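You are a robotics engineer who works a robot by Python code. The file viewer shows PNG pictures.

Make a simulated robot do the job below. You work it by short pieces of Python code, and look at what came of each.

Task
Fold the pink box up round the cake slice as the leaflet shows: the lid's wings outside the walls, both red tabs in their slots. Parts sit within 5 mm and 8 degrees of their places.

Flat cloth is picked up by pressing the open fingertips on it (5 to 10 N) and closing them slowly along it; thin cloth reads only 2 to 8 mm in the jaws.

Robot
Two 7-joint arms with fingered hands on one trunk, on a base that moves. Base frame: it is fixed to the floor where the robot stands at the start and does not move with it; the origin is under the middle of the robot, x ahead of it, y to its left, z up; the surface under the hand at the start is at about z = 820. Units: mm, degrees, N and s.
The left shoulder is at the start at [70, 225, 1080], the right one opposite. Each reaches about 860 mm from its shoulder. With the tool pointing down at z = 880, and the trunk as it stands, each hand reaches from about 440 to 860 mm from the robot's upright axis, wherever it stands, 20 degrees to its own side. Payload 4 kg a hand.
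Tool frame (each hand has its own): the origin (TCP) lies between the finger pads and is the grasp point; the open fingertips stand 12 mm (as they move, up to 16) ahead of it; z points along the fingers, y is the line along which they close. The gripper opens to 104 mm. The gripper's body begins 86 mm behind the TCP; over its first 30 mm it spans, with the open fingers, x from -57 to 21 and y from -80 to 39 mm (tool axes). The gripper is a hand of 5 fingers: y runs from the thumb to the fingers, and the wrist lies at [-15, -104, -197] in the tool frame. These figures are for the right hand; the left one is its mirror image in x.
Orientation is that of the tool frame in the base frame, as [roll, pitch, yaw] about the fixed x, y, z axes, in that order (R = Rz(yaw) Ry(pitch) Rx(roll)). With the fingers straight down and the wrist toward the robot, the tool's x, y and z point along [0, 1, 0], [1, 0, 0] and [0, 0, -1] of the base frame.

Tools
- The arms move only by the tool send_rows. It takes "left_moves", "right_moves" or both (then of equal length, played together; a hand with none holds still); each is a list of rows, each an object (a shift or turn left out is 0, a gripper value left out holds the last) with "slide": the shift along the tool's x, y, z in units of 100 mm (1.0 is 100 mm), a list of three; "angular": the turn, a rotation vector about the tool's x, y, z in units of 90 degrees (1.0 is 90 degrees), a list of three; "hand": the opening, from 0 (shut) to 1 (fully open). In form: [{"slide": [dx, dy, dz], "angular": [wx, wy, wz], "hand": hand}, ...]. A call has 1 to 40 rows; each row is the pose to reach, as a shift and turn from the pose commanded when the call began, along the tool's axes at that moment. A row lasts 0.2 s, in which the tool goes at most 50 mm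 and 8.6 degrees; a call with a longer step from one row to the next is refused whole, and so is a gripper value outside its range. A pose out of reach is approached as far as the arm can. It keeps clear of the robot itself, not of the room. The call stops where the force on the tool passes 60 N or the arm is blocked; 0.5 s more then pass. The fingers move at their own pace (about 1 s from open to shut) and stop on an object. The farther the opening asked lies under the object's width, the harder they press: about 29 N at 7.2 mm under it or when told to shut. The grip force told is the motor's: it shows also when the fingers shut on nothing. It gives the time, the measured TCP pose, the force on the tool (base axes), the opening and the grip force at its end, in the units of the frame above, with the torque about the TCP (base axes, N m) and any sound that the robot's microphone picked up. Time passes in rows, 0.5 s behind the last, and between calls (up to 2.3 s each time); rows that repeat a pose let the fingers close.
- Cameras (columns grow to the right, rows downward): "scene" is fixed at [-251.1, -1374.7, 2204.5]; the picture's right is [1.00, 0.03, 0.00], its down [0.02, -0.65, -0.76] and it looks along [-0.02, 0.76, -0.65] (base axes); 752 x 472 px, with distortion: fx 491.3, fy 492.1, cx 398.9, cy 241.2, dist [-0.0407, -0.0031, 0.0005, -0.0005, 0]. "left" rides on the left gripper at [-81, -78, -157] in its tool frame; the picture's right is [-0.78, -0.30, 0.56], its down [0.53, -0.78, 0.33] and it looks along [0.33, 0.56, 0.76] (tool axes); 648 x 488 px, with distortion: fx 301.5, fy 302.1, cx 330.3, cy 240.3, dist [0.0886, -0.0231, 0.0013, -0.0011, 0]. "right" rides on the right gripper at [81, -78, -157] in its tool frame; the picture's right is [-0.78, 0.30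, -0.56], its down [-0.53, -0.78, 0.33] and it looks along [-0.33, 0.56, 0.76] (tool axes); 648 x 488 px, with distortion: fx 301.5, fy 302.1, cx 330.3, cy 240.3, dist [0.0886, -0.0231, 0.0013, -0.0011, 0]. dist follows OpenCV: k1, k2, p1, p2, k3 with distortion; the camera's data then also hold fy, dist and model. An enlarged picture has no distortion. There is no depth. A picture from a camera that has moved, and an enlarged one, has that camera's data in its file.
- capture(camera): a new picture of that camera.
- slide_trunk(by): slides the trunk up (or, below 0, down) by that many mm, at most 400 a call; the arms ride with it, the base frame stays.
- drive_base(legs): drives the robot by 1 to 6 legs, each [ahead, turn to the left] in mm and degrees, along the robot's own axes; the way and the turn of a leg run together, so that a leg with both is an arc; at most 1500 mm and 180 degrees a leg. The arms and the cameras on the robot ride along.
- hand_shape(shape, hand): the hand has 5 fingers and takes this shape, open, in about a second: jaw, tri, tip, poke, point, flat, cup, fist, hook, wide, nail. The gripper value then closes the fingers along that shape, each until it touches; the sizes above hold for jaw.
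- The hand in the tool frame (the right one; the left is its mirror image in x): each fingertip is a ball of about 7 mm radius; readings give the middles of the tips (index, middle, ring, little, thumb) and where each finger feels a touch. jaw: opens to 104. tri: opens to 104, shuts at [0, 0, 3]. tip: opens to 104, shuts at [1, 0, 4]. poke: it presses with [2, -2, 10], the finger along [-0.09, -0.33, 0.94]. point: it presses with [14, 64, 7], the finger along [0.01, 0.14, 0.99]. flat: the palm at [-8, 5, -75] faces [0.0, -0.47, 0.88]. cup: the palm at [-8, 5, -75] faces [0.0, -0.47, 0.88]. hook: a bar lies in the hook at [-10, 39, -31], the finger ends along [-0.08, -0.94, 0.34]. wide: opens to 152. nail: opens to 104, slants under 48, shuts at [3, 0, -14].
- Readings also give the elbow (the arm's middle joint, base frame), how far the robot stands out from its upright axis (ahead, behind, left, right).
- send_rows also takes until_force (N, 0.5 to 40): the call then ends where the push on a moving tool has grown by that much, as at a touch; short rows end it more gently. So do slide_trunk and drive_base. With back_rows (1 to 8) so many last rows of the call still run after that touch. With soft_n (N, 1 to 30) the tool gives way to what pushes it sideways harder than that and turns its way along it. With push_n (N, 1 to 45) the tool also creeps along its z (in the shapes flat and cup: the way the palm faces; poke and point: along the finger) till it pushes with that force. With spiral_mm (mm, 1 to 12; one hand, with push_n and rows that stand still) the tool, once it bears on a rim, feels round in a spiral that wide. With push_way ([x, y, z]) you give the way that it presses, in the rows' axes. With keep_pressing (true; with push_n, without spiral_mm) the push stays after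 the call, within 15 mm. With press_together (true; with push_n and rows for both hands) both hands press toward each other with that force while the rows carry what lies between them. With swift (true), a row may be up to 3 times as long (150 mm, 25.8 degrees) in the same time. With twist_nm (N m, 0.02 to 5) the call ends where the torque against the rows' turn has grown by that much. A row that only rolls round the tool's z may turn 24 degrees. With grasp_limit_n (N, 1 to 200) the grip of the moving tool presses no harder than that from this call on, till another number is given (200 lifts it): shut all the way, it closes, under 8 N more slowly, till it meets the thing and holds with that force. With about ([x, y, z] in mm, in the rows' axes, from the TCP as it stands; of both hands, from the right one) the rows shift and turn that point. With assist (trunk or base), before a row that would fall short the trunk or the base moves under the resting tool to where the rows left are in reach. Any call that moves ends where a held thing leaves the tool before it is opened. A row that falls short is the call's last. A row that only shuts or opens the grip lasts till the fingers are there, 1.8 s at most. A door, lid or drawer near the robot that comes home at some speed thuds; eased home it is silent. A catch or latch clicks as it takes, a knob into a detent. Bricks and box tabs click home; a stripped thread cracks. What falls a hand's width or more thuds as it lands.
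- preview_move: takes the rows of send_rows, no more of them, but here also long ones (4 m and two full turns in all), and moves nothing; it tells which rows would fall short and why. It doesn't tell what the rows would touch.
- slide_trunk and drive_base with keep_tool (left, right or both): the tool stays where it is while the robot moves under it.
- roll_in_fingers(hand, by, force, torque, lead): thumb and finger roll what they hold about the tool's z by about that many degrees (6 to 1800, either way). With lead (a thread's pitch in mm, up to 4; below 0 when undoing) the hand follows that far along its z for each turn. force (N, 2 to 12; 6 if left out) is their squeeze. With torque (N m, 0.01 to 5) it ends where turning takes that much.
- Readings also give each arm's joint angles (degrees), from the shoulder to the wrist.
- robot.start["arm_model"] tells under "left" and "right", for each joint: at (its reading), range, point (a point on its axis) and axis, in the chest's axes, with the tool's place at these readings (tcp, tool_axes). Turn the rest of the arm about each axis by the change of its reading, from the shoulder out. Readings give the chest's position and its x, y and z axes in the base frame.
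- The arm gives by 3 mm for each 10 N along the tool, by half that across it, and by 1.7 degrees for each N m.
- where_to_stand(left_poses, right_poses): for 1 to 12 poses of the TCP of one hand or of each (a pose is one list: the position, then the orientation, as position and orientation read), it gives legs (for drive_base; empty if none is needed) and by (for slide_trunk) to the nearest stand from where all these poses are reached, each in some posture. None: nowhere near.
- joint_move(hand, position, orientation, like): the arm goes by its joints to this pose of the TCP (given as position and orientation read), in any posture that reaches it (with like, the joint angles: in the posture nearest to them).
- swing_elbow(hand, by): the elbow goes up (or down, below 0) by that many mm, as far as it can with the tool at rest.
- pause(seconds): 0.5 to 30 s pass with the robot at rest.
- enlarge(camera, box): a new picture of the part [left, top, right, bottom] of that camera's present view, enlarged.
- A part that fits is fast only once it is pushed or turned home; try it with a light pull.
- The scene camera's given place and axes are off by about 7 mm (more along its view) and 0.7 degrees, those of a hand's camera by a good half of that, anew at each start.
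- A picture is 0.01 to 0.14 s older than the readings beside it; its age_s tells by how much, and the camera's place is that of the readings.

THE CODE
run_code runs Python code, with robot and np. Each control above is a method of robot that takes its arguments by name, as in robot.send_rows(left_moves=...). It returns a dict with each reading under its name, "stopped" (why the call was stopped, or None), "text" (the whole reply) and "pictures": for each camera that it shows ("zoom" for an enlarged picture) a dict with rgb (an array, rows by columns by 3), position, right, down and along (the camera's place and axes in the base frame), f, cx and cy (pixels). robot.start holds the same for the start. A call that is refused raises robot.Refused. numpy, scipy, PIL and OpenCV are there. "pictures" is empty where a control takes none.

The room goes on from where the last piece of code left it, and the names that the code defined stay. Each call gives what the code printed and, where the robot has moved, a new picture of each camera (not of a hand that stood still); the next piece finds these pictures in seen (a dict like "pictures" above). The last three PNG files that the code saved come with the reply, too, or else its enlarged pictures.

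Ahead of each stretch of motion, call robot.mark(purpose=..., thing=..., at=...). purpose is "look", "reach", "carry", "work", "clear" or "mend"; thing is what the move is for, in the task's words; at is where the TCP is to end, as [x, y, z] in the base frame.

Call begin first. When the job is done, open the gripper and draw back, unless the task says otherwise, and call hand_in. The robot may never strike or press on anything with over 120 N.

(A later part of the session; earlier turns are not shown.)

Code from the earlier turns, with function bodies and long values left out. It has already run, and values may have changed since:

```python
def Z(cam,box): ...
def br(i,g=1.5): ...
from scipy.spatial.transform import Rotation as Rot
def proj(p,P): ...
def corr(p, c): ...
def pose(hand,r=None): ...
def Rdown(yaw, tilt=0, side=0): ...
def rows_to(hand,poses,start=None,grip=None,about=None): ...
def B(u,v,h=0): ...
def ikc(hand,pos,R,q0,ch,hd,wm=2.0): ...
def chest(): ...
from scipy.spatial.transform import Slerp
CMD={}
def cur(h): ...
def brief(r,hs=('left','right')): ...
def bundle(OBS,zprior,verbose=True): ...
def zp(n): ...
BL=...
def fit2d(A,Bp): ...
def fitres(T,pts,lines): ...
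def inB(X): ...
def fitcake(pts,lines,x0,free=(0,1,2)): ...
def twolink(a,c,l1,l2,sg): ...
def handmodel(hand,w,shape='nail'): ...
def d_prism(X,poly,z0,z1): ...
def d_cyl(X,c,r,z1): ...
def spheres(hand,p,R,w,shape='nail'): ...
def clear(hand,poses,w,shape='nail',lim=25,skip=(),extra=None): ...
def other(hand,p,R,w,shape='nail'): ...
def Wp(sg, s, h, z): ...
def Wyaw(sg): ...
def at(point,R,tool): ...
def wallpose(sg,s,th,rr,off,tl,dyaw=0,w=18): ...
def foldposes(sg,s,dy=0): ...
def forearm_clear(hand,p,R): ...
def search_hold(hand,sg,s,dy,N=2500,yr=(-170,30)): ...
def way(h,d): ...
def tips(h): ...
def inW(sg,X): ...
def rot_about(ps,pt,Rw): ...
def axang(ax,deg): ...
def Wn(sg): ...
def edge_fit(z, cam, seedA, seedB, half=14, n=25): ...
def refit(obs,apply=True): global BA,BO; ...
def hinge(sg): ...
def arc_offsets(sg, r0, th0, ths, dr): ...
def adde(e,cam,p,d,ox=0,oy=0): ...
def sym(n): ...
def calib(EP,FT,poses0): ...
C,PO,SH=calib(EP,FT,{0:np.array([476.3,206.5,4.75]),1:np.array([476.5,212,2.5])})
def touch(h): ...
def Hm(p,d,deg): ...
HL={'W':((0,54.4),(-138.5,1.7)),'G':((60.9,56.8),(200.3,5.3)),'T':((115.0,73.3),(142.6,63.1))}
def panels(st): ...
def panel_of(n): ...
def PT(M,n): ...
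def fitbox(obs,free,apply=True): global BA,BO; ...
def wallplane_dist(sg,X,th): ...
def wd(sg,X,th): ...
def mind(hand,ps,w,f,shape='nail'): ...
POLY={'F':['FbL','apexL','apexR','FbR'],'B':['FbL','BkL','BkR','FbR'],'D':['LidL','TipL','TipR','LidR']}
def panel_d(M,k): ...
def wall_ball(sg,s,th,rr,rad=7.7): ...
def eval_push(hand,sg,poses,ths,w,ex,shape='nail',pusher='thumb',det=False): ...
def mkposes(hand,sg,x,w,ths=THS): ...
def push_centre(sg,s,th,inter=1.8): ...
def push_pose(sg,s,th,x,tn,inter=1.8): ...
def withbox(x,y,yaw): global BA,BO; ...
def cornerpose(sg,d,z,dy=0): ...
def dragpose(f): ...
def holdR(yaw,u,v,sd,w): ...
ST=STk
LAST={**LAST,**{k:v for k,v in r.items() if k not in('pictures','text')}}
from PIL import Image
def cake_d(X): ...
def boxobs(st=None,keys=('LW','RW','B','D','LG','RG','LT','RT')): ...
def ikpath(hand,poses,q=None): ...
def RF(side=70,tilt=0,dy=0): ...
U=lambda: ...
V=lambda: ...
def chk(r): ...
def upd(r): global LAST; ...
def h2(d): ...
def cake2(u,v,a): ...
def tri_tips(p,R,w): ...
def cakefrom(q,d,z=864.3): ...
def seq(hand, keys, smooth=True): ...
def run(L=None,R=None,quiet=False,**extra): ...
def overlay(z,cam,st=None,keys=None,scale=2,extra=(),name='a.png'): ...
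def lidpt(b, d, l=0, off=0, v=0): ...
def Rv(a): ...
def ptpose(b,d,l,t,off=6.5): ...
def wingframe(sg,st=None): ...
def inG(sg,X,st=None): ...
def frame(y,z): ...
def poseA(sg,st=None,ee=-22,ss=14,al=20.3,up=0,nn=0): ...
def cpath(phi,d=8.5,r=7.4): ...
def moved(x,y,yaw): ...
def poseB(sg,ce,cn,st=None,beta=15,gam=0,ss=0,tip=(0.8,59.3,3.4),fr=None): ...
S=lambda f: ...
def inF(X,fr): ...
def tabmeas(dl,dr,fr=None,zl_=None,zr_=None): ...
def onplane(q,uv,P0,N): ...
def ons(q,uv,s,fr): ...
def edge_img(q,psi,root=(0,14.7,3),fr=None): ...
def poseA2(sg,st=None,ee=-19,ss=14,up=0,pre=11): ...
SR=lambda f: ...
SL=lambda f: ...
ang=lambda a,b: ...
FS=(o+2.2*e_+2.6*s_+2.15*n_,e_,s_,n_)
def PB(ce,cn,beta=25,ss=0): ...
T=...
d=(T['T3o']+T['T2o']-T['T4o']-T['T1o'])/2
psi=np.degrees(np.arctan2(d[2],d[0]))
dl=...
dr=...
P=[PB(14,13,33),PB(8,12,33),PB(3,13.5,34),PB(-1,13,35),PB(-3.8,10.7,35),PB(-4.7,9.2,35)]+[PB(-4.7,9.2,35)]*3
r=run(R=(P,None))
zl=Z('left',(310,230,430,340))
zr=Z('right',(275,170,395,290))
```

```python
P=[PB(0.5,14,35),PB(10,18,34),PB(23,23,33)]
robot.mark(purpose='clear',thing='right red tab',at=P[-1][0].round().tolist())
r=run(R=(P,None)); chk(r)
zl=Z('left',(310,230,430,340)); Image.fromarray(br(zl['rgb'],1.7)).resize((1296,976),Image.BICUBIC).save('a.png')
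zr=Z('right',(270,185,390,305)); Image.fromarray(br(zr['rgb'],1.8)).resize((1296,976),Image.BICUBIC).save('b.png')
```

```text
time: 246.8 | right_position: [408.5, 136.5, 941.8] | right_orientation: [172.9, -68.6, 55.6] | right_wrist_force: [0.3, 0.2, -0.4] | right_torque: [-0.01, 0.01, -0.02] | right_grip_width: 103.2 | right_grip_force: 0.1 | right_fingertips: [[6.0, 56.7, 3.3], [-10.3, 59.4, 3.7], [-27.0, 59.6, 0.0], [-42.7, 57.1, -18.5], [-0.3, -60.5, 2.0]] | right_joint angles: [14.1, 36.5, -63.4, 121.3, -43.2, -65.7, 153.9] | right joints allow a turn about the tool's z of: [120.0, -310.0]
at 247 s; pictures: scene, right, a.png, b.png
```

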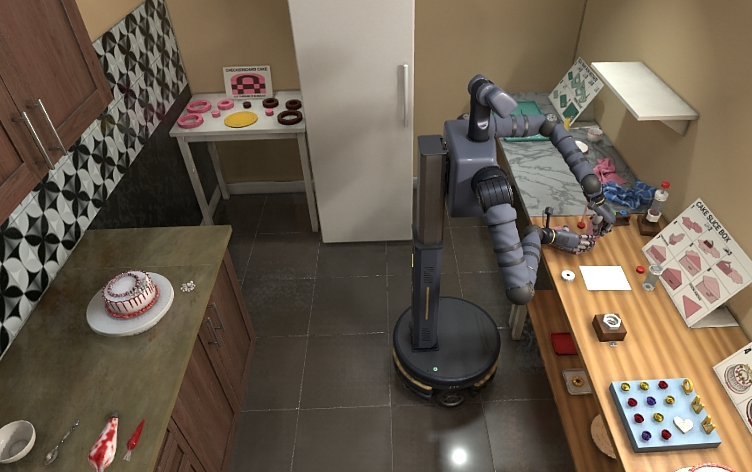

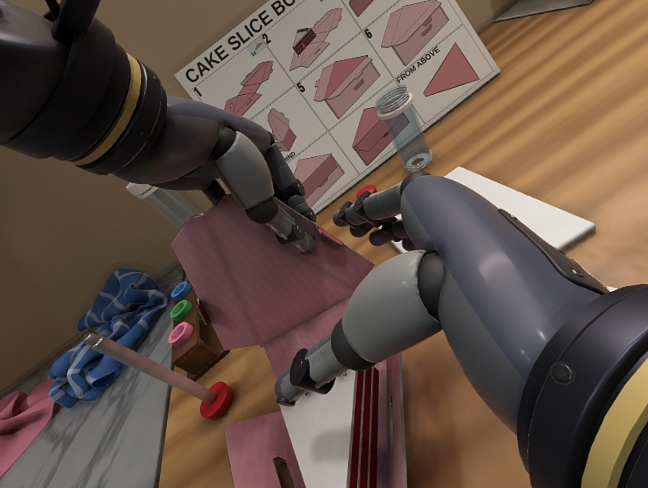

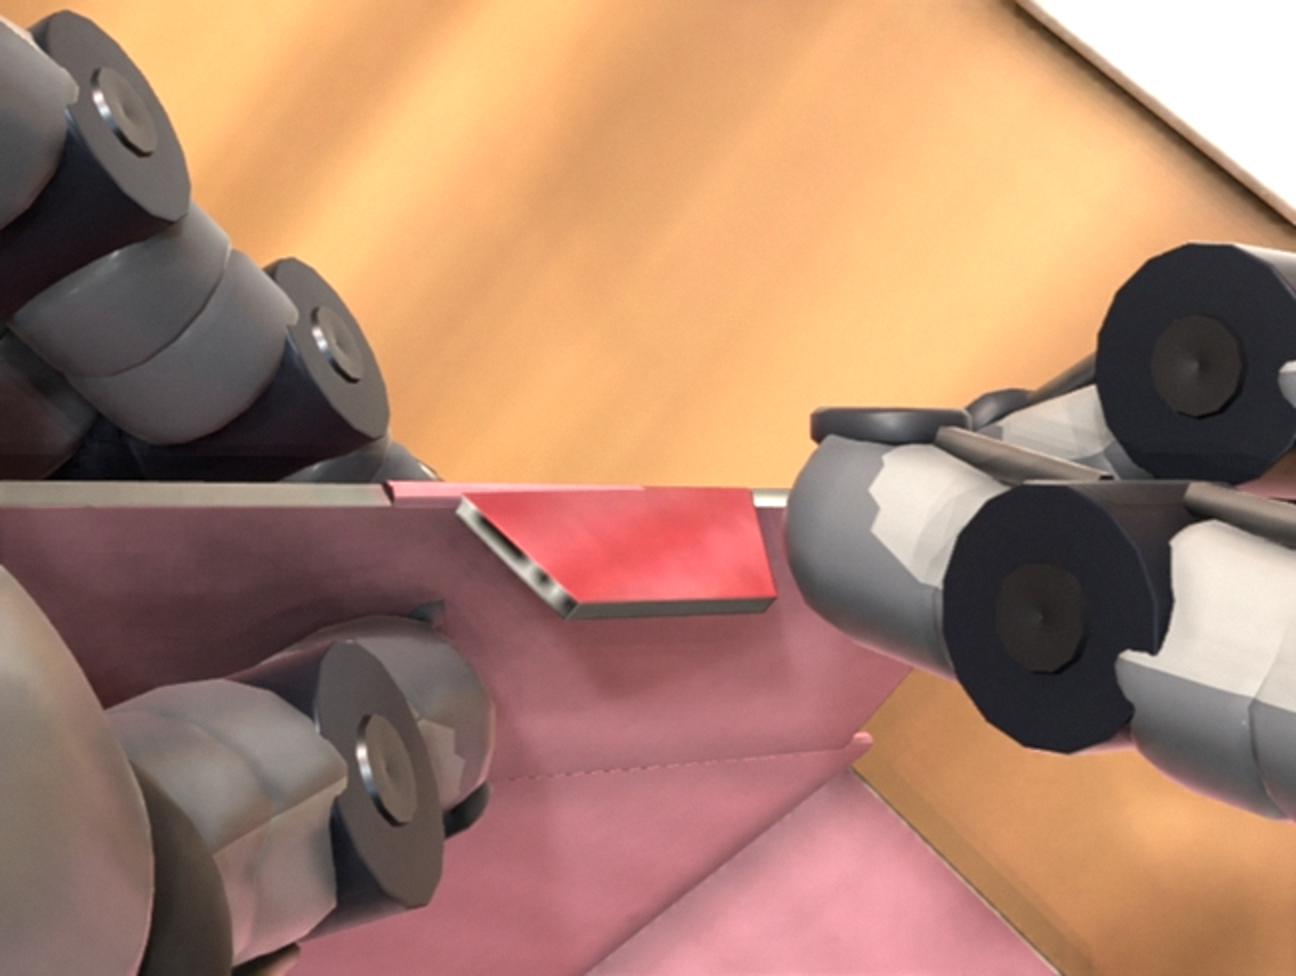

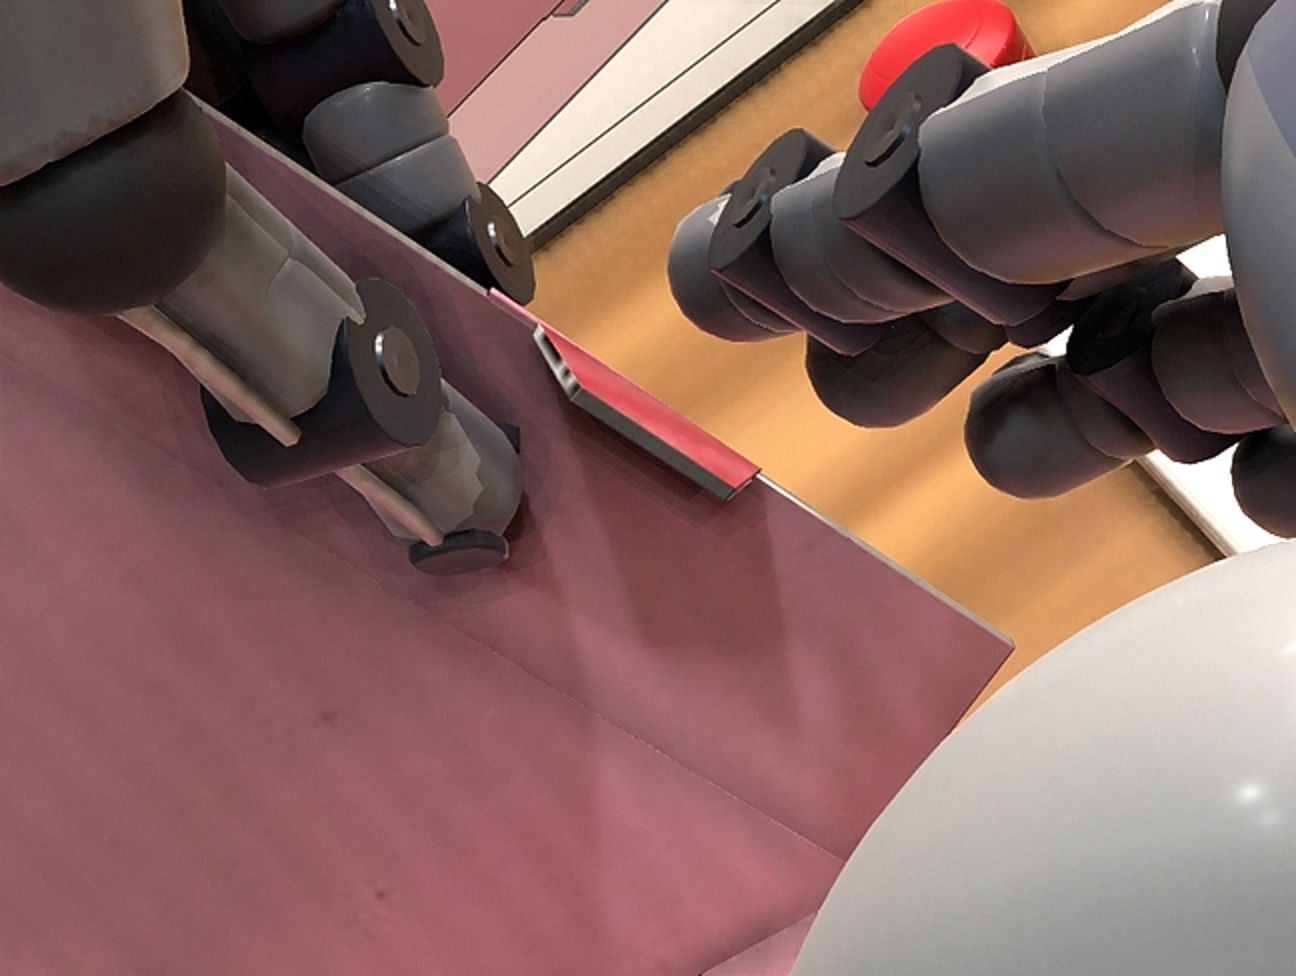

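```python
T=tabmeas({'T4o':(465,494),'T3o':(578,602),'T2o':(776,597),'T1o':(751,489)},{'T4o':(542,325),'T3o':(581,388),'T2o':(737,489),'T1o':(762,469)})
d=(T['T3o']+T['T2o']-T['T4o']-T['T1o'])/2; print('right tab',np.degrees(np.arctan2(d[2],d[0])))
ST.update(RT=87,RG=0,LG=0,LW=44,RW=55,x=433.5,y=192,yaw=-7.5); BO=np.array([433.5,192,822.2]); BA=-7.5
def RA(tilt=0,side=-70): return Rdown(BA+90,tilt,side)
def lidp(b,d,lp,off=6.5,v=0): return lidpt(b,d,139.4-lp,off,v)
def RS(side): return Rdown(BA-90,0,side)
ch,hd=chest()
for side in(-20,-28):
    ps=at(lidp(43.5,36.7,78,16),RS(side),(0,0,3)); print(side,ikc('left',*ps,np.array(LAST['left_joint angles']),ch,hd)[:2],clear('left',[ps],104,'tip',lim=60,extra=boxobs(keys=('D','LG','RG','B'))))
CMD['left']=pose('left'); CMD['right']=pose('right')
pr,Rr=cur('right'); pl,Rl=cur('left')
LS=at(lidp(43.5,36.7,79,20),RS(-24),(0,0,3))
SR=lambda f:Slerp([0,1],Rot.from_matrix([Rr,RA()]))(f).as_matrix(); SL=lambda f:Slerp([0,1],Rot.from_matrix([Rl,LS[1]]))(f).as_matrix()
print(ang(Rr,RA()),ang(Rl,LS[1]))
kR=[((pr-U()*25-V()*18+[0,0,6],SR(.08)),104,2),((B(-105,-92,128),SR(.36)),104,5),((B(-165,-55,108),SR(.66)),104,6),((B(-186,-12,52),SR(.93)),104,5),((B(-172,0,20),RA()),104,3),((B(-150,0,19),RA()),104,2)]
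kL=[((pl,Rl),45,2),((pl+[0,0,12],Rl),85,2),((pl+U()*6+[0,0,55],Rl),104,2),((pl+U()*14+V()*10+[0,0,98],SL(.1)),104,2),((B(92,-15,212),SL(.5)),104,5),((B(104,-2,185),SL(.85)),104,4),((LS[0]+U()*8+[0,0,20],SL(.98)),104,3),(LS,104,3)]
sR=seq('right',kR); sL=seq('left',kL); print(len(sR[0]),len(sL[0]))
for i,(a,w,b,wr) in enumerate(zip(*sL,*sR)):
    f=lambda d:{k:v[:2] for k,v in d.items() if not(v[1]=='curl' and k in('D','LG','RG') and i<3)}
    print(i,f(clear('left',[a],w,'jaw',lim=22,extra={**boxobs(keys=('D','LG','RG','RT')),**other('right',*b,wr,'tri')})),'|',f(clear('right',[b],wr,'tri',lim=25,extra=boxobs(keys=('D','RG','RT','RW','LW')))))
kw={'left_moves':rows_to('left',sL[0],cur('left')),'right_moves':rows_to('right',sR[0],cur('right'))}
print(robot.preview_move(**kw)['text'][:400])
print([max(ang(a[1],b[1]) for a,b in zip(s[0][:-1],s[0][1:])) for s in(sL,sR)],[max(np.linalg.norm(a[0]-b[0]) for a,b in zip(s[0][:-1],s[0][1:])) for s in(sL,sR)])
```

```text
T4o [-2.8 11.  -1.9] [0.9, 0.9]
T3o [-2.6  6.5  7.5] [1.0, 1.0]
T2o [ -2.3 -13.1   7.4] [0.8, 0.8]
T1o [ -2.5 -17.9  -2.7] [0.9, 0.9]
right tab 88.82486676276064
-20 (array([ 76.8375473 , -11.75924695, -81.22019622,   7.6101988 ,
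       115.79571097, -90.30098055, -79.94965934]), np.float64(12.461923520554471)) {'D': (18.3, 'palm', 0), 'LG': (8.5, 'thumbtip', 0), 'RG': (7.5, 'indextip', 0)}
-28 (array([ 76.86687283, -11.55205435, -86.65758087,   7.3353363 ,
       122.21259271, -92.37083913, -76.31977982]), np.float64(30.772516944076553)) {'D': (26.1, 'palm', 0), 'LG': (8.5, 'thumbtip', 0), 'RG': (7.5, 'indextip', 0)}
158.64942394221555 80.78369918610223
23 23
0 {'RT': (10.1, 'index')} | {}
1 {'RT': (20.4, 'index3')} | {}
2 {} | {}
3 {'D': (-4.8, 'curl'), 'LG': (6.9, 'curl'), 'RG': (-4.2, 'curl')} | {}
4 {'D': (0.4, 'curl'), 'LG': (8.7, 'curl'), 'RG': (1.1, 'curl')} | {}
5 {} | {}
6 {} | {}
7 {} | {}
8 {} | {}
9 {} | {}
10 {} | {}
11 {} | {}
12 {} | {}
13 {} | {}
14 {} | {}
15 {} | {}
16 {} | {}
17 {'LG': (19.6, 'thumbtip')} | {}
18 {'LG': (16.6, 'thumbtip'), 'RG': (21.3, 'indextip')} | {'LW': (21.2, 'indextip')}
19 {'LG': (15.6, 'thumbtip'), 'RG': (13.2, 'indextip'), 'RT': (21.9, 'indextip')} | {'LW': (16.8, 'indextip')}
20 {'LG': (14.0, 'thumbtip'), 'RG': (10.4, 'indextip'), 'RT': (14.6, 'indextip')} | {'table': (14.9, 'indextip'), 'LW': (17.7, 'indextip')}
21 {'LG': (13.0, 'thumbtip'), 'RG': (8.3, 'indextip'), 'RT': (10.1, 'indextip')} | {'table': (8.1, 'indextip'), 'LW': (14.9, 'indextip')}
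22 {'LG': (12.5, 'thumbtip'), 'RG': (6.6, 'indextip'), 'RT': (8.1, 'indextip')} | {'table': (5.7, 'indextip'), 'RW': (24.5, 'thumb2'), 'LW': (11.0, 'indextip')}
left hand would fall short: row 17, 18, 19, 20, 21, 22, 23 (row 17: the arm is stretched; short by 11.0 mm and 7.0 degrees; no clear posture reaches the last pose from here; it does with the base 100.0 mm ahead and 0.0 to the left; it does with the tool turned by [-4.0, -30.0, 0.0] degrees about the base axes; with assist the robot looks for a place from which the rows are in reach)
left fingertip
[np.float64(7.068573678783945), np.float64(8.884367740764072)] [np.float64(27.350339892442044), np.float64(16.73029140825012)]
at 247 s; pictures: scene
```

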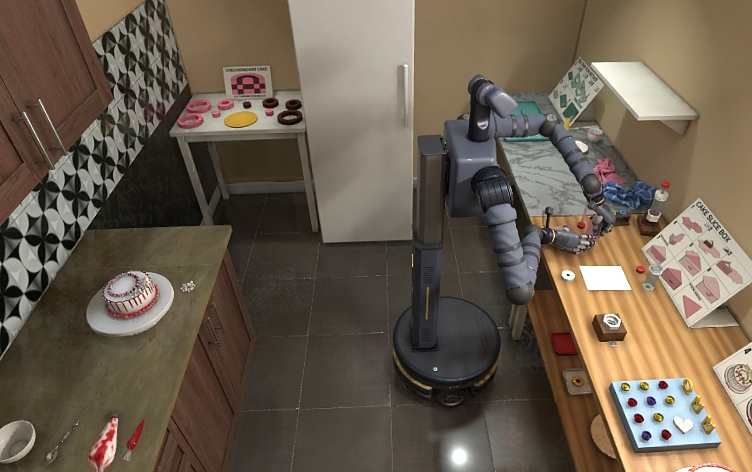

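```python
for side in(0,-6,-10):
    LS=at(lidp(43.5,36.7,92,20),RS(side),(0,0,3))
    SL=lambda f:Slerp([0,1],Rot.from_matrix([Rl,LS[1]]))(f).as_matrix()
    kL=[((pl,Rl),45,2),((pl+[0,0,12],Rl),85,2),((pl+U()*6+[0,0,55],Rl),104,2),((pl+U()*12+V()*10+[0,0,96],SL(.1)),104,2),((B(80,-15,211),SL(.55)),104,5),((B(88,-2,195),SL(.92)),104,5),((LS[0]+U()*6+[0,0,20],SL(.99)),104,3),(LS,104,3)]
    sL=seq('left',kL)
    print(side,ikpath('left',sL[0])[-1],robot.preview_move(left_moves=rows_to('left',sL[0],cur('left')))['text'][:150].split('\n')[0])
    print('  ',clear('left',sL[0][5:],104,'jaw',lim=25,extra=boxobs(keys=('D','LG','RG','RT'))),clear('left',[LS],104,'tip',lim=25,extra=boxobs(keys=('D','LG','RG','RT'))))
```

```text
0 ([71, 8, -71, 52, 98, -74, -67], np.float64(0.0)) every row is in reach
   {'D': (18.2, 'palm', 18), 'RG': (-1.4, 'index2', 18), 'LG': (6.0, 'thumb1', 18), 'RT': (10.8, 'indextip', 18)} {'D': (13.9, 'curl', 0), 'LG': (6.0, 'thumb1', 0), 'RG': (3.0, 'index2', 0), 'RT': (15.4, 'indextip', 0)}
-6 ([73, 3, -71, 40, 102, -80, -70], np.float64(0.0)) every row is in reach
   {'D': (20.9, 'palm', 18), 'RG': (2.3, 'index2', 18), 'LG': (8.7, 'thumb2', 18), 'RT': (11.1, 'indextip', 18)} {'D': (17.9, 'curl', 0), 'LG': (8.7, 'thumb2', 0), 'RG': (7.0, 'index2', 0), 'RT': (15.4, 'indextip', 0)}
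-10 ([74, -2, -70, 30, 102, -84, -73], np.float64(0.0)) every row is in reach
   {'D': (23.2, 'palm', 18), 'RG': (5.0, 'index2', 18), 'LG': (10.3, 'thumb2', 18), 'RT': (11.3, 'indextip', 18)} {'D': (20.4, 'curl', 0), 'LG': (10.3, 'thumb2', 0), 'RG': (9.7, 'index2', 0), 'RT': (15.5, 'indextip', 0)}
at 247 s; pictures: scene
```

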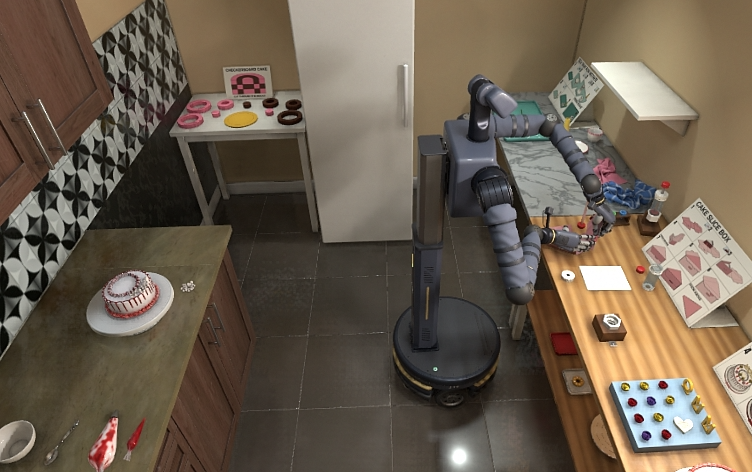

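```python
LS=at(lidp(43.5,36.7,92,25),RS(-6),(0,0,3))
SL=lambda f:Slerp([0,1],Rot.from_matrix([Rl,LS[1]]))(f).as_matrix()
kL=[((pl,Rl),45,2),((pl+[0,0,12],Rl),85,2),((pl+U()*6+[0,0,55],Rl),104,2),((pl+U()*12+V()*10+[0,0,96],SL(.1)),104,2),((B(82,-15,211),SL(.55)),104,5),((B(94,-2,195),SL(.92)),104,5),((LS[0]+U()*6+[0,0,20],SL(.99)),104,3),(LS,104,3)]
kR=[((pr-U()*25-V()*18+[0,0,6],SR(.08)),104,2),((B(-105,-92,128),SR(.33)),104,5),((B(-165,-55,108),SR(.63)),104,6),((B(-186,-12,52),SR(.88)),104,5),((B(-176,0,22),RA()),104,3),((B(-145,0,19),RA()),104,3)]
sL=seq('left',kL); sR=seq('right',kR); print(len(sL[0]),len(sR[0]))
print(clear('left',sL[0][5:],104,'jaw',lim=25,extra=boxobs(keys=('D','LG','RG','RT'))),clear('right',sR[0],104,'tri',lim=25,extra=boxobs(keys=('D','RG','RT','RW','LW'))))
robot.mark(purpose='reach',thing='side walls at the apex (right hand) and wings of the lid (left hand)',at=kR[-1][0][0].round().tolist())
r=upd(robot.hand_shape(shape='tri',hand='right')); chk(r)
r=run(L=sL,R=(sR[0],None)); chk(r)
r=upd(robot.hand_shape(shape='tip',hand='left')); chk(r); print(r['left_fingertips'],r['right_fingertips'])
zl=Z('left',(230,150,648,488)); overlay(zl,'left',extra=tips('right')[:2]+tips('right')[4:],name='a.png')
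zr=Z('right',(150,130,470,488)); overlay(zr,'right',extra=tips('left')[::4],name='b.png');
```

```text
24 24
{'D': (22.6, 'palm', 18), 'RG': (7.0, 'index2', 18), 'LG': (13.6, 'thumb2', 18), 'RT': (15.3, 'indextip', 18)} {'LW': (9.7, 'indextip', 23), 'table': (5.7, 'indextip', 23), 'RW': (21.9, 'thumb2', 23)}
time: 253.6 | left_position: [519.6, 181.9, 952.6] | left_orientation: [-179.8, 6.3, -7.4] | left_wrist_force: [0.0, 0.3, 0.0] | left_torque: [-0.02, 0.01, 0.02] | left_grip_width: 101.2 | left_grip_force: 0.0 | left_fingertips: [[-6.5, 58.9, 2.7], [11.0, 58.9, 3.8], [28.3, 58.8, 0.5], [41.8, 57.0, -19.8], [-0.3, -58.3, 2.0]] | left_joint angles: [76.8, 1.8, -82.0, 36.2, 113.3, -77.1, -72.7] | right_position: [288.6, 209.7, 840.6] | right_orientation: [179.3, 69.8, 172.1] | right_wrist_force: [-0.2, -0.3, 0.1] | right_torque: [-0.03, 0.01, -0.02] | right_grip_width: 101.7 | right_grip_force: 0.0 | right_fingertips: [[9.4, 58.2, 3.3], [-9.1, 59.3, 3.5], [-25.2, -7.2, -54.6], [-36.5, -7.8, -62.5], [-0.3, -60.5, 2.0]] | right_joint angles: [27.0, 25.8, -101.0, 111.5, -54.0, -69.9, 15.6] | left joints allow a turn about the tool's z of: [10.0, -170.0] | right joints allow a turn about the tool's z of: [130.0, -140.0]
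[[0.7, 58.2, 2.6], [9.8, -4.3, -45.1], [24.8, -7.0, -51.1], [36.5, -8.5, -56.2], [-0.3, -58.3, 2.0]] [[9.4, 58.2, 3.3], [-9.1, 59.3, 3.5], [-25.2, -7.2, -54.6], [-36.5, -7.8, -62.5], [-0.3, -60.5, 2.0]]
at 255 s; pictures: scene, right, left, a.png, b.png
```

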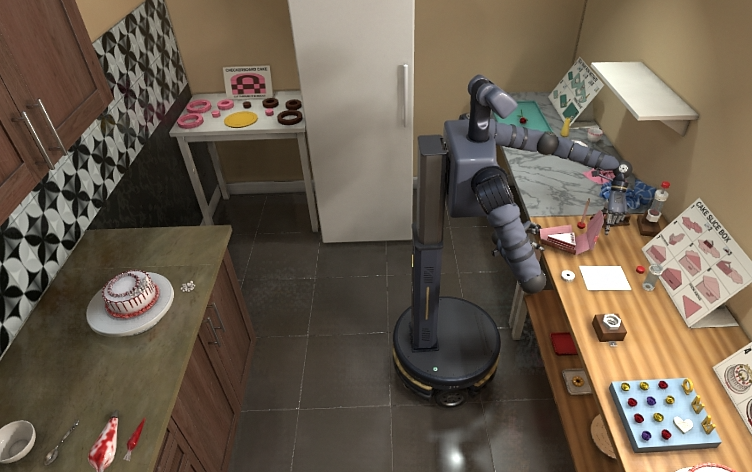

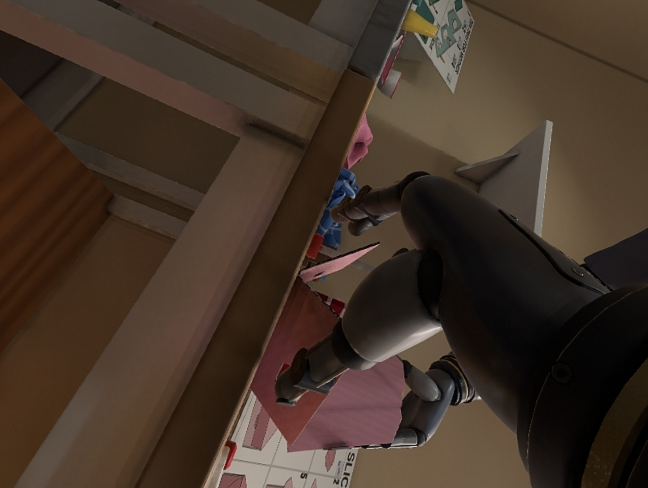

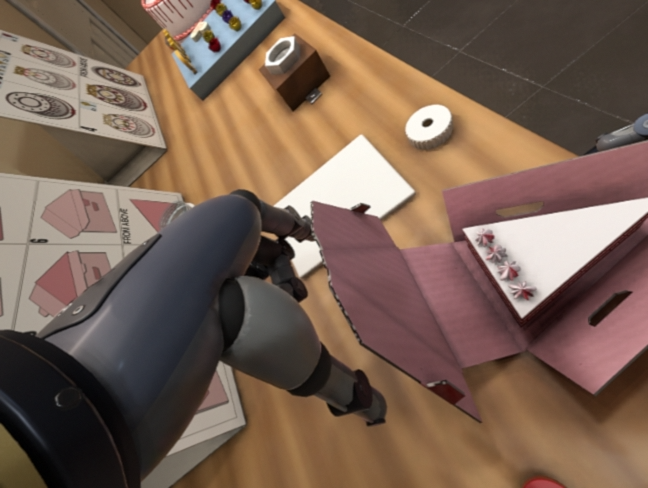

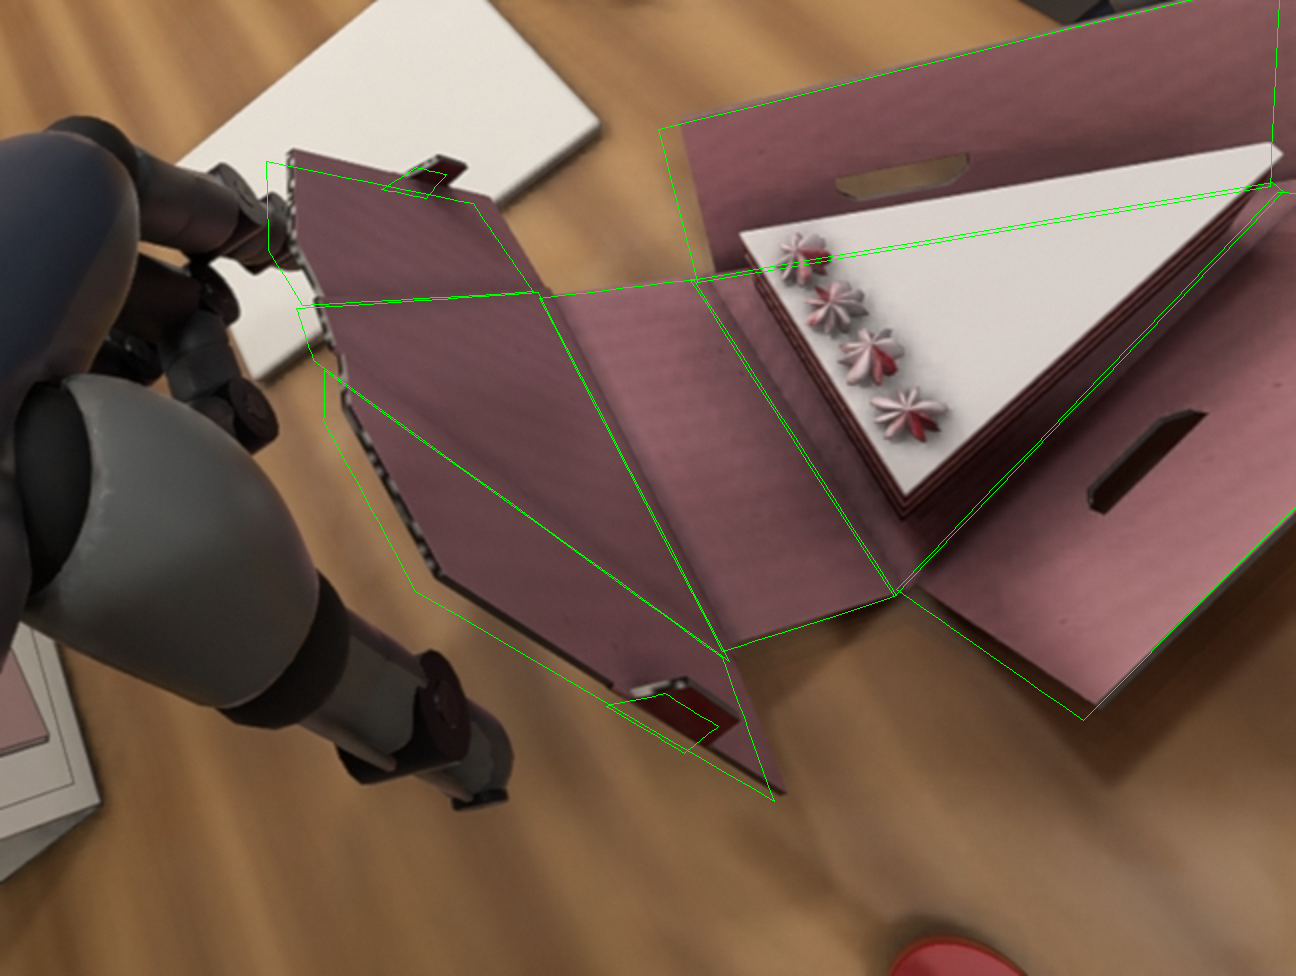

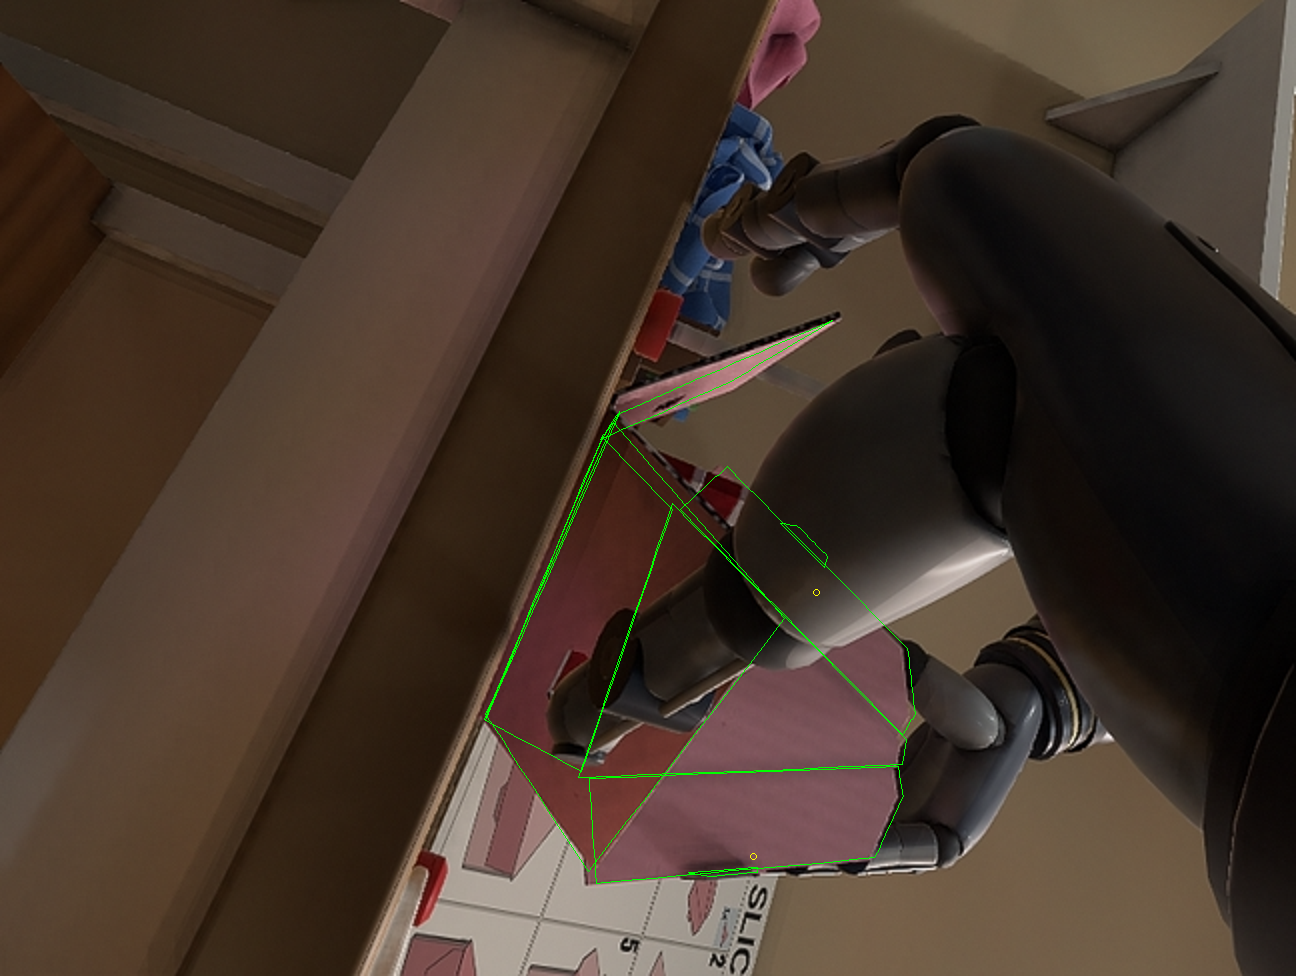

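```python
z3=Z('scene',(532,200,622,262)); overlay(z3,'scene',name='c.png',scale=2,extra=tips('left')[::4]+tips('right')[:2]+tips('right')[4:])
dl=h2({'RWbo':(682,125),'LWbo':(1096,704),'RGfo':(294,151),'RGbo':(489,196),'LGbo':(785,791),'LGfo':(441,570),'FbL':(910,587),'LidR':(549,289),'LGch':(348,398)})
dr=h2({'LWfo':(839,319),'apexR':(622,418),'RWbo_':(584,869),'RGbo':(588,884),'RGfo':(872,856),'RGch':(897,797),'LGch':(912,714),'LGfo':(906,649),'RWbh_':(486,717)})
s0=dict(ST)
fitbox([(zl,'left',dl,0,0)],['x','y','yaw','B','D','LW','RW']); stL=dict(ST)
cakefrom(corr(zl,C['left']),h2({'BL':(905,496),'BR':(738,233),'TL':(1283,155),'TR':(1272,143)}))
ST.update(s0); fitbox([(zl,'left',dl,0,0),(zr,'right',dr,0,0)],['x','y','yaw','B','D','LW','RW'])
```

```text
{'x': '427.6±0.3', 'y': '192.3±0.3', 'yaw': '-8.4±0.2', 'B': '39.8±0.7', 'D': '40.6±0.8', 'LW': '46.8±0.6', 'RW': '60.7±1.3'} res [-0.7, 0.0, 0.1, -0.1, -0.2, -0.5, -0.2, 0.1, -0.8, -0.2, 0.1, 0.3, 0.4, 0.3, 0.8, -0.9, 0.7, 0.9]
cake [-46.   -0.3  -1.6] [-0.1 -0.4 -0.4  0.7  0.1  0.   0.4 -0.3]
{'x': '427.8±0.3', 'y': '192.2±0.2', 'yaw': '-8.2±0.1', 'B': '39.2±0.3', 'D': '41.3±0.5', 'LW': '46.8±0.5', 'RW': '58.6±0.9'} res [-1.3, -0.8, 0.2, -0.4, -0.4, 0.3, -0.9, 1.0, -0.9, 0.0, 0.1, 0.7, 0.4, 0.2, 0.2, -0.2, 0.6, 1.4, 1.9, -0.6, -0.2, -1.7, 3.9, 0.7, 0.3, 0.2, 0.1, 1.7, 2.0, -0.1, 0.5, 0.2, -0.5, -0.6, -2.0, 0.3]
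at 255 s; pictures: c.png
```

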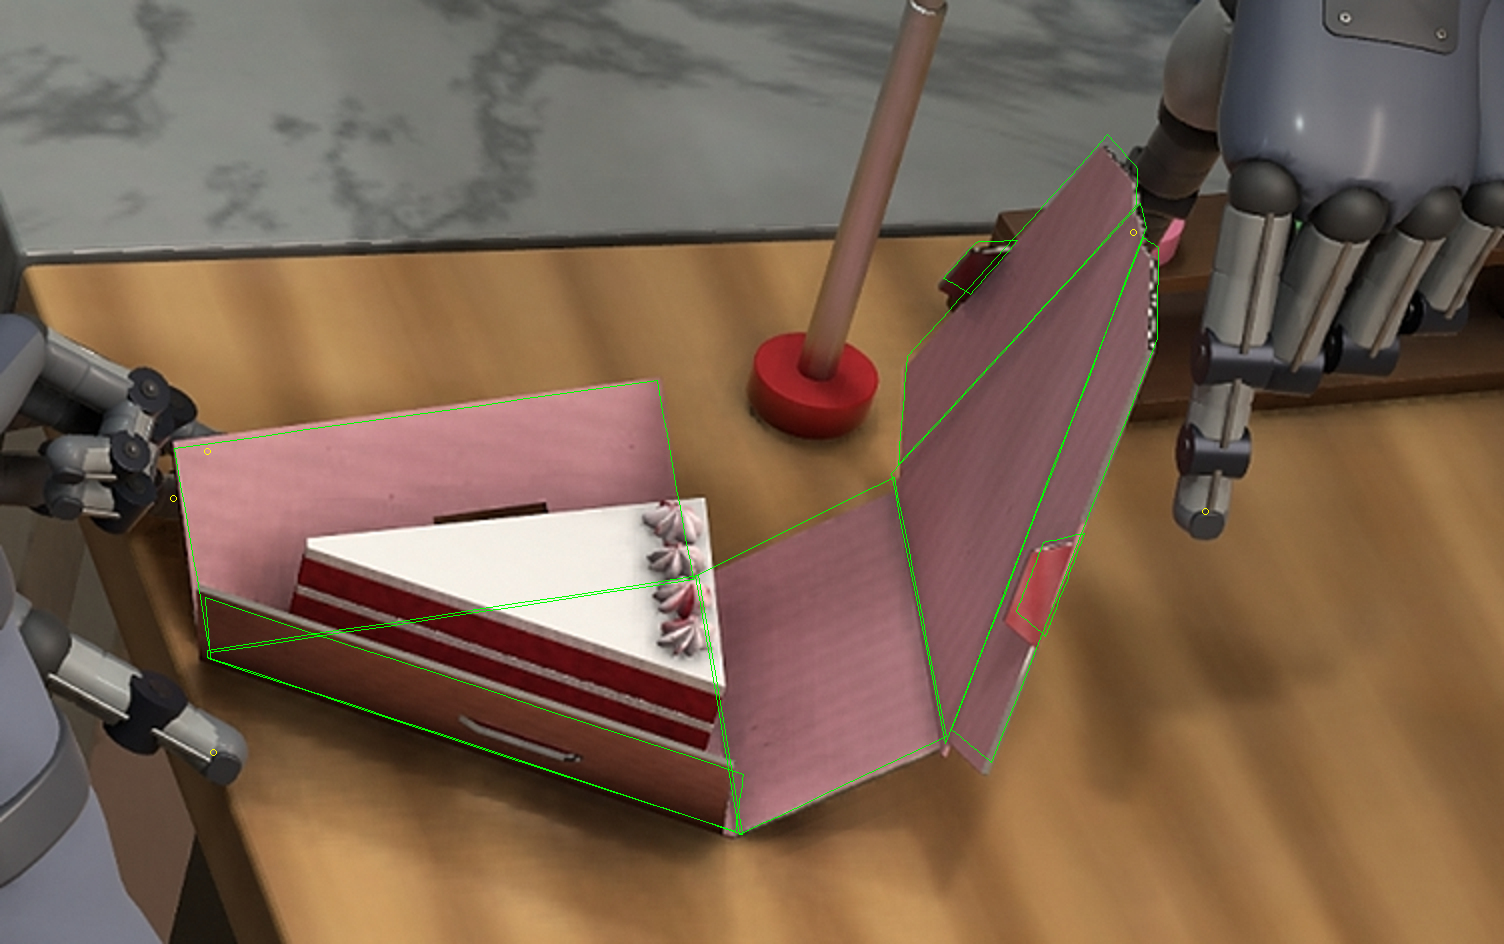

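```python
import inspect
from PIL import Image
pl=robot.capture(camera='left')['pictures']['left']; pr=robot.capture(camera='right')['pictures']['right']
a=overlay(pl,'left',name='a.png'); b=overlay(pr,'right',name='b.png')
ps=robot.capture(camera='scene')['pictures']['scene']
uv=proj(corr(ps,C['scene']),B(-30,0,30))[0]; print(uv)
z=Z('scene',[int(uv[0]-60),int(uv[1]-50),int(uv[0]+60),int(uv[1]+40)])
overlay(z,'scene',name='c.png')
print(BL); print(HL); print(POLY)
```

```text
[568.04360424 239.97166289]
{'LWfo': (np.float64(-158.44189486742536), np.float64(56.16989250629696)), 'LWbo': (np.float64(-22.043218438782496), np.float64(107.11280953719135)), 'LWbh': (np.float64(-1.7956271788331706), np.float64(53.58601594351162)), 'LidL': (np.float64(60.89999996672065), np.float64(56.761911824933925)), 'LGbo': (np.float64(80.392857435317), np.float64(85.43761185431316)), 'LGfo': (np.float64(193.5997542592055), np.float64(43.440018305059574)), 'TipL': (np.float64(200.26700532207542), np.float64(5.261194772954902)), 'LT2': (np.float64(122.89109902762895), np.float64(80.53845297803902)), 'LT3': (np.float64(141.39090139267086), np.float64(73.52976672624759)), 'LGch': (np.float64(202.9353693128429), np.float64(16.97907638607305)), 'RWfo': (np.float64(-158.44189486742536), np.float64(-56.16989250629696)), 'RWbo': (np.float64(-22.043218438782496), np.float64(-107.11280953719135)), 'RWbh': (np.float64(-1.7956271788331706), np.float64(-53.58601594351162)), 'LidR': (np.float64(60.89999996672065), np.float64(-56.761911824933925)), 'RGbo': (np.float64(80.392857435317), np.float64(-85.43761185431316)), 'RGfo': (np.float64(193.5997542592055), np.float64(-43.440018305059574)), 'TipR': (np.float64(200.26700532207542), np.float64(-5.261194772954902)), 'RT2': (np.float64(122.89109902762895), np.float64(-80.53845297803902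)), 'RT3': (np.float64(141.39090139267086), np.float64(-73.52976672624759)), 'RGch': (np.float64(202.9353693128429), np.float64(-16.97907638607305)), 'LGbh': (np.float64(65.09642060707009), np.float64(55.719088574223164)), 'RGbh': (np.float64(65.09642060707009), np.float64(-55.719088574223164)), 'LGfh': (np.float64(198.0569560061012), np.float64(6.569713429100925)), 'RGfh': (np.float64(198.0569560061012), np.float64(-6.569713429100925)), 'LS1': (np.float64(-47.722515272283694), np.float64(64.87546563609112)), 'RS1': (np.float64(-47.722515272283694), np.float64(-64.87546563609112)), 'LS2': (np.float64(-46.10116981303992), np.float64(60.6808162537204)), 'RS2': (np.float64(-46.10116981303992), np.float64(-60.6808162537204)), 'LS3': (np.float64(-49.30448066825613), np.float64(54.837410897697104)), 'RS3': (np.float64(-49.30448066825613), np.float64(-54.837410897697104)), 'LS4': (np.float64(-71.88407245211538), np.float64(46.283842424624375)), 'RS4': (np.float64(-71.88407245211538), np.float64(-46.283842424624375)), 'LS5': (np.float64(-78.0459320140421), np.float64(49.30960969980389)), 'RS5': (np.float64(-78.0459320140421), np.float64(-49.30960969980389)), 'LS6': (np.float64(-79.44466177898636), np.float64(53.025438080998406)), 'RS6': (np.float64(-79.44466177898636), np.float64(-53.025438080998406)), 'LT1': (np.float64(114.96569521867586), np.float64(73.07459272922384)), 'RT1': (np.float64(114.96569521867586), np.float64(-73.07459272922384)), 'LT4': (np.float64(142.62487942684237), np.float64(63.16407588512721)), 'RT4': (np.float64(142.62487942684237), np.float64(-63.16407588512721)), 'apexL': (-138.5, 1.7), 'apexR': (-138.5, -1.7), 'FbL': (0, 54.4), 'FbR': (0, -54.4), 'BkL': (60.9, 54.4), 'BkR': (60.9, -54.4), 'LWfh': (-138.0, 1.9), 'RWfh': (-138.0, -1.9)}
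{'W': ((0, 54.4), (-138.5, 1.7)), 'G': ((60.9, 56.8), (200.3, 5.3)), 'T': ((115.0, 73.3), (142.6, 63.1))}
{'F': ['FbL', 'apexL', 'apexR', 'FbR'], 'B': ['FbL', 'BkL', 'BkR', 'FbR'], 'D': ['LidL', 'TipL', 'TipR', 'LidR'], 'LW': ['LWbh', 'LWbo', 'LWfo', 'LWfh'], 'LG': ['LGbh', 'LGbo', 'LGfo', 'LGch', 'LGfh'], 'LT': ['LT1', 'LT2', 'LT3', 'LT4'], 'RW': ['RWbh', 'RWbo', 'RWfo', 'RWfh'], 'RG': ['RGbh', 'RGbo', 'RGfo', 'RGch', 'RGfh'], 'RT': ['RT1', 'RT2', 'RT3', 'RT4']}
at 255 s; pictures: a.png, b.png, c.png
```

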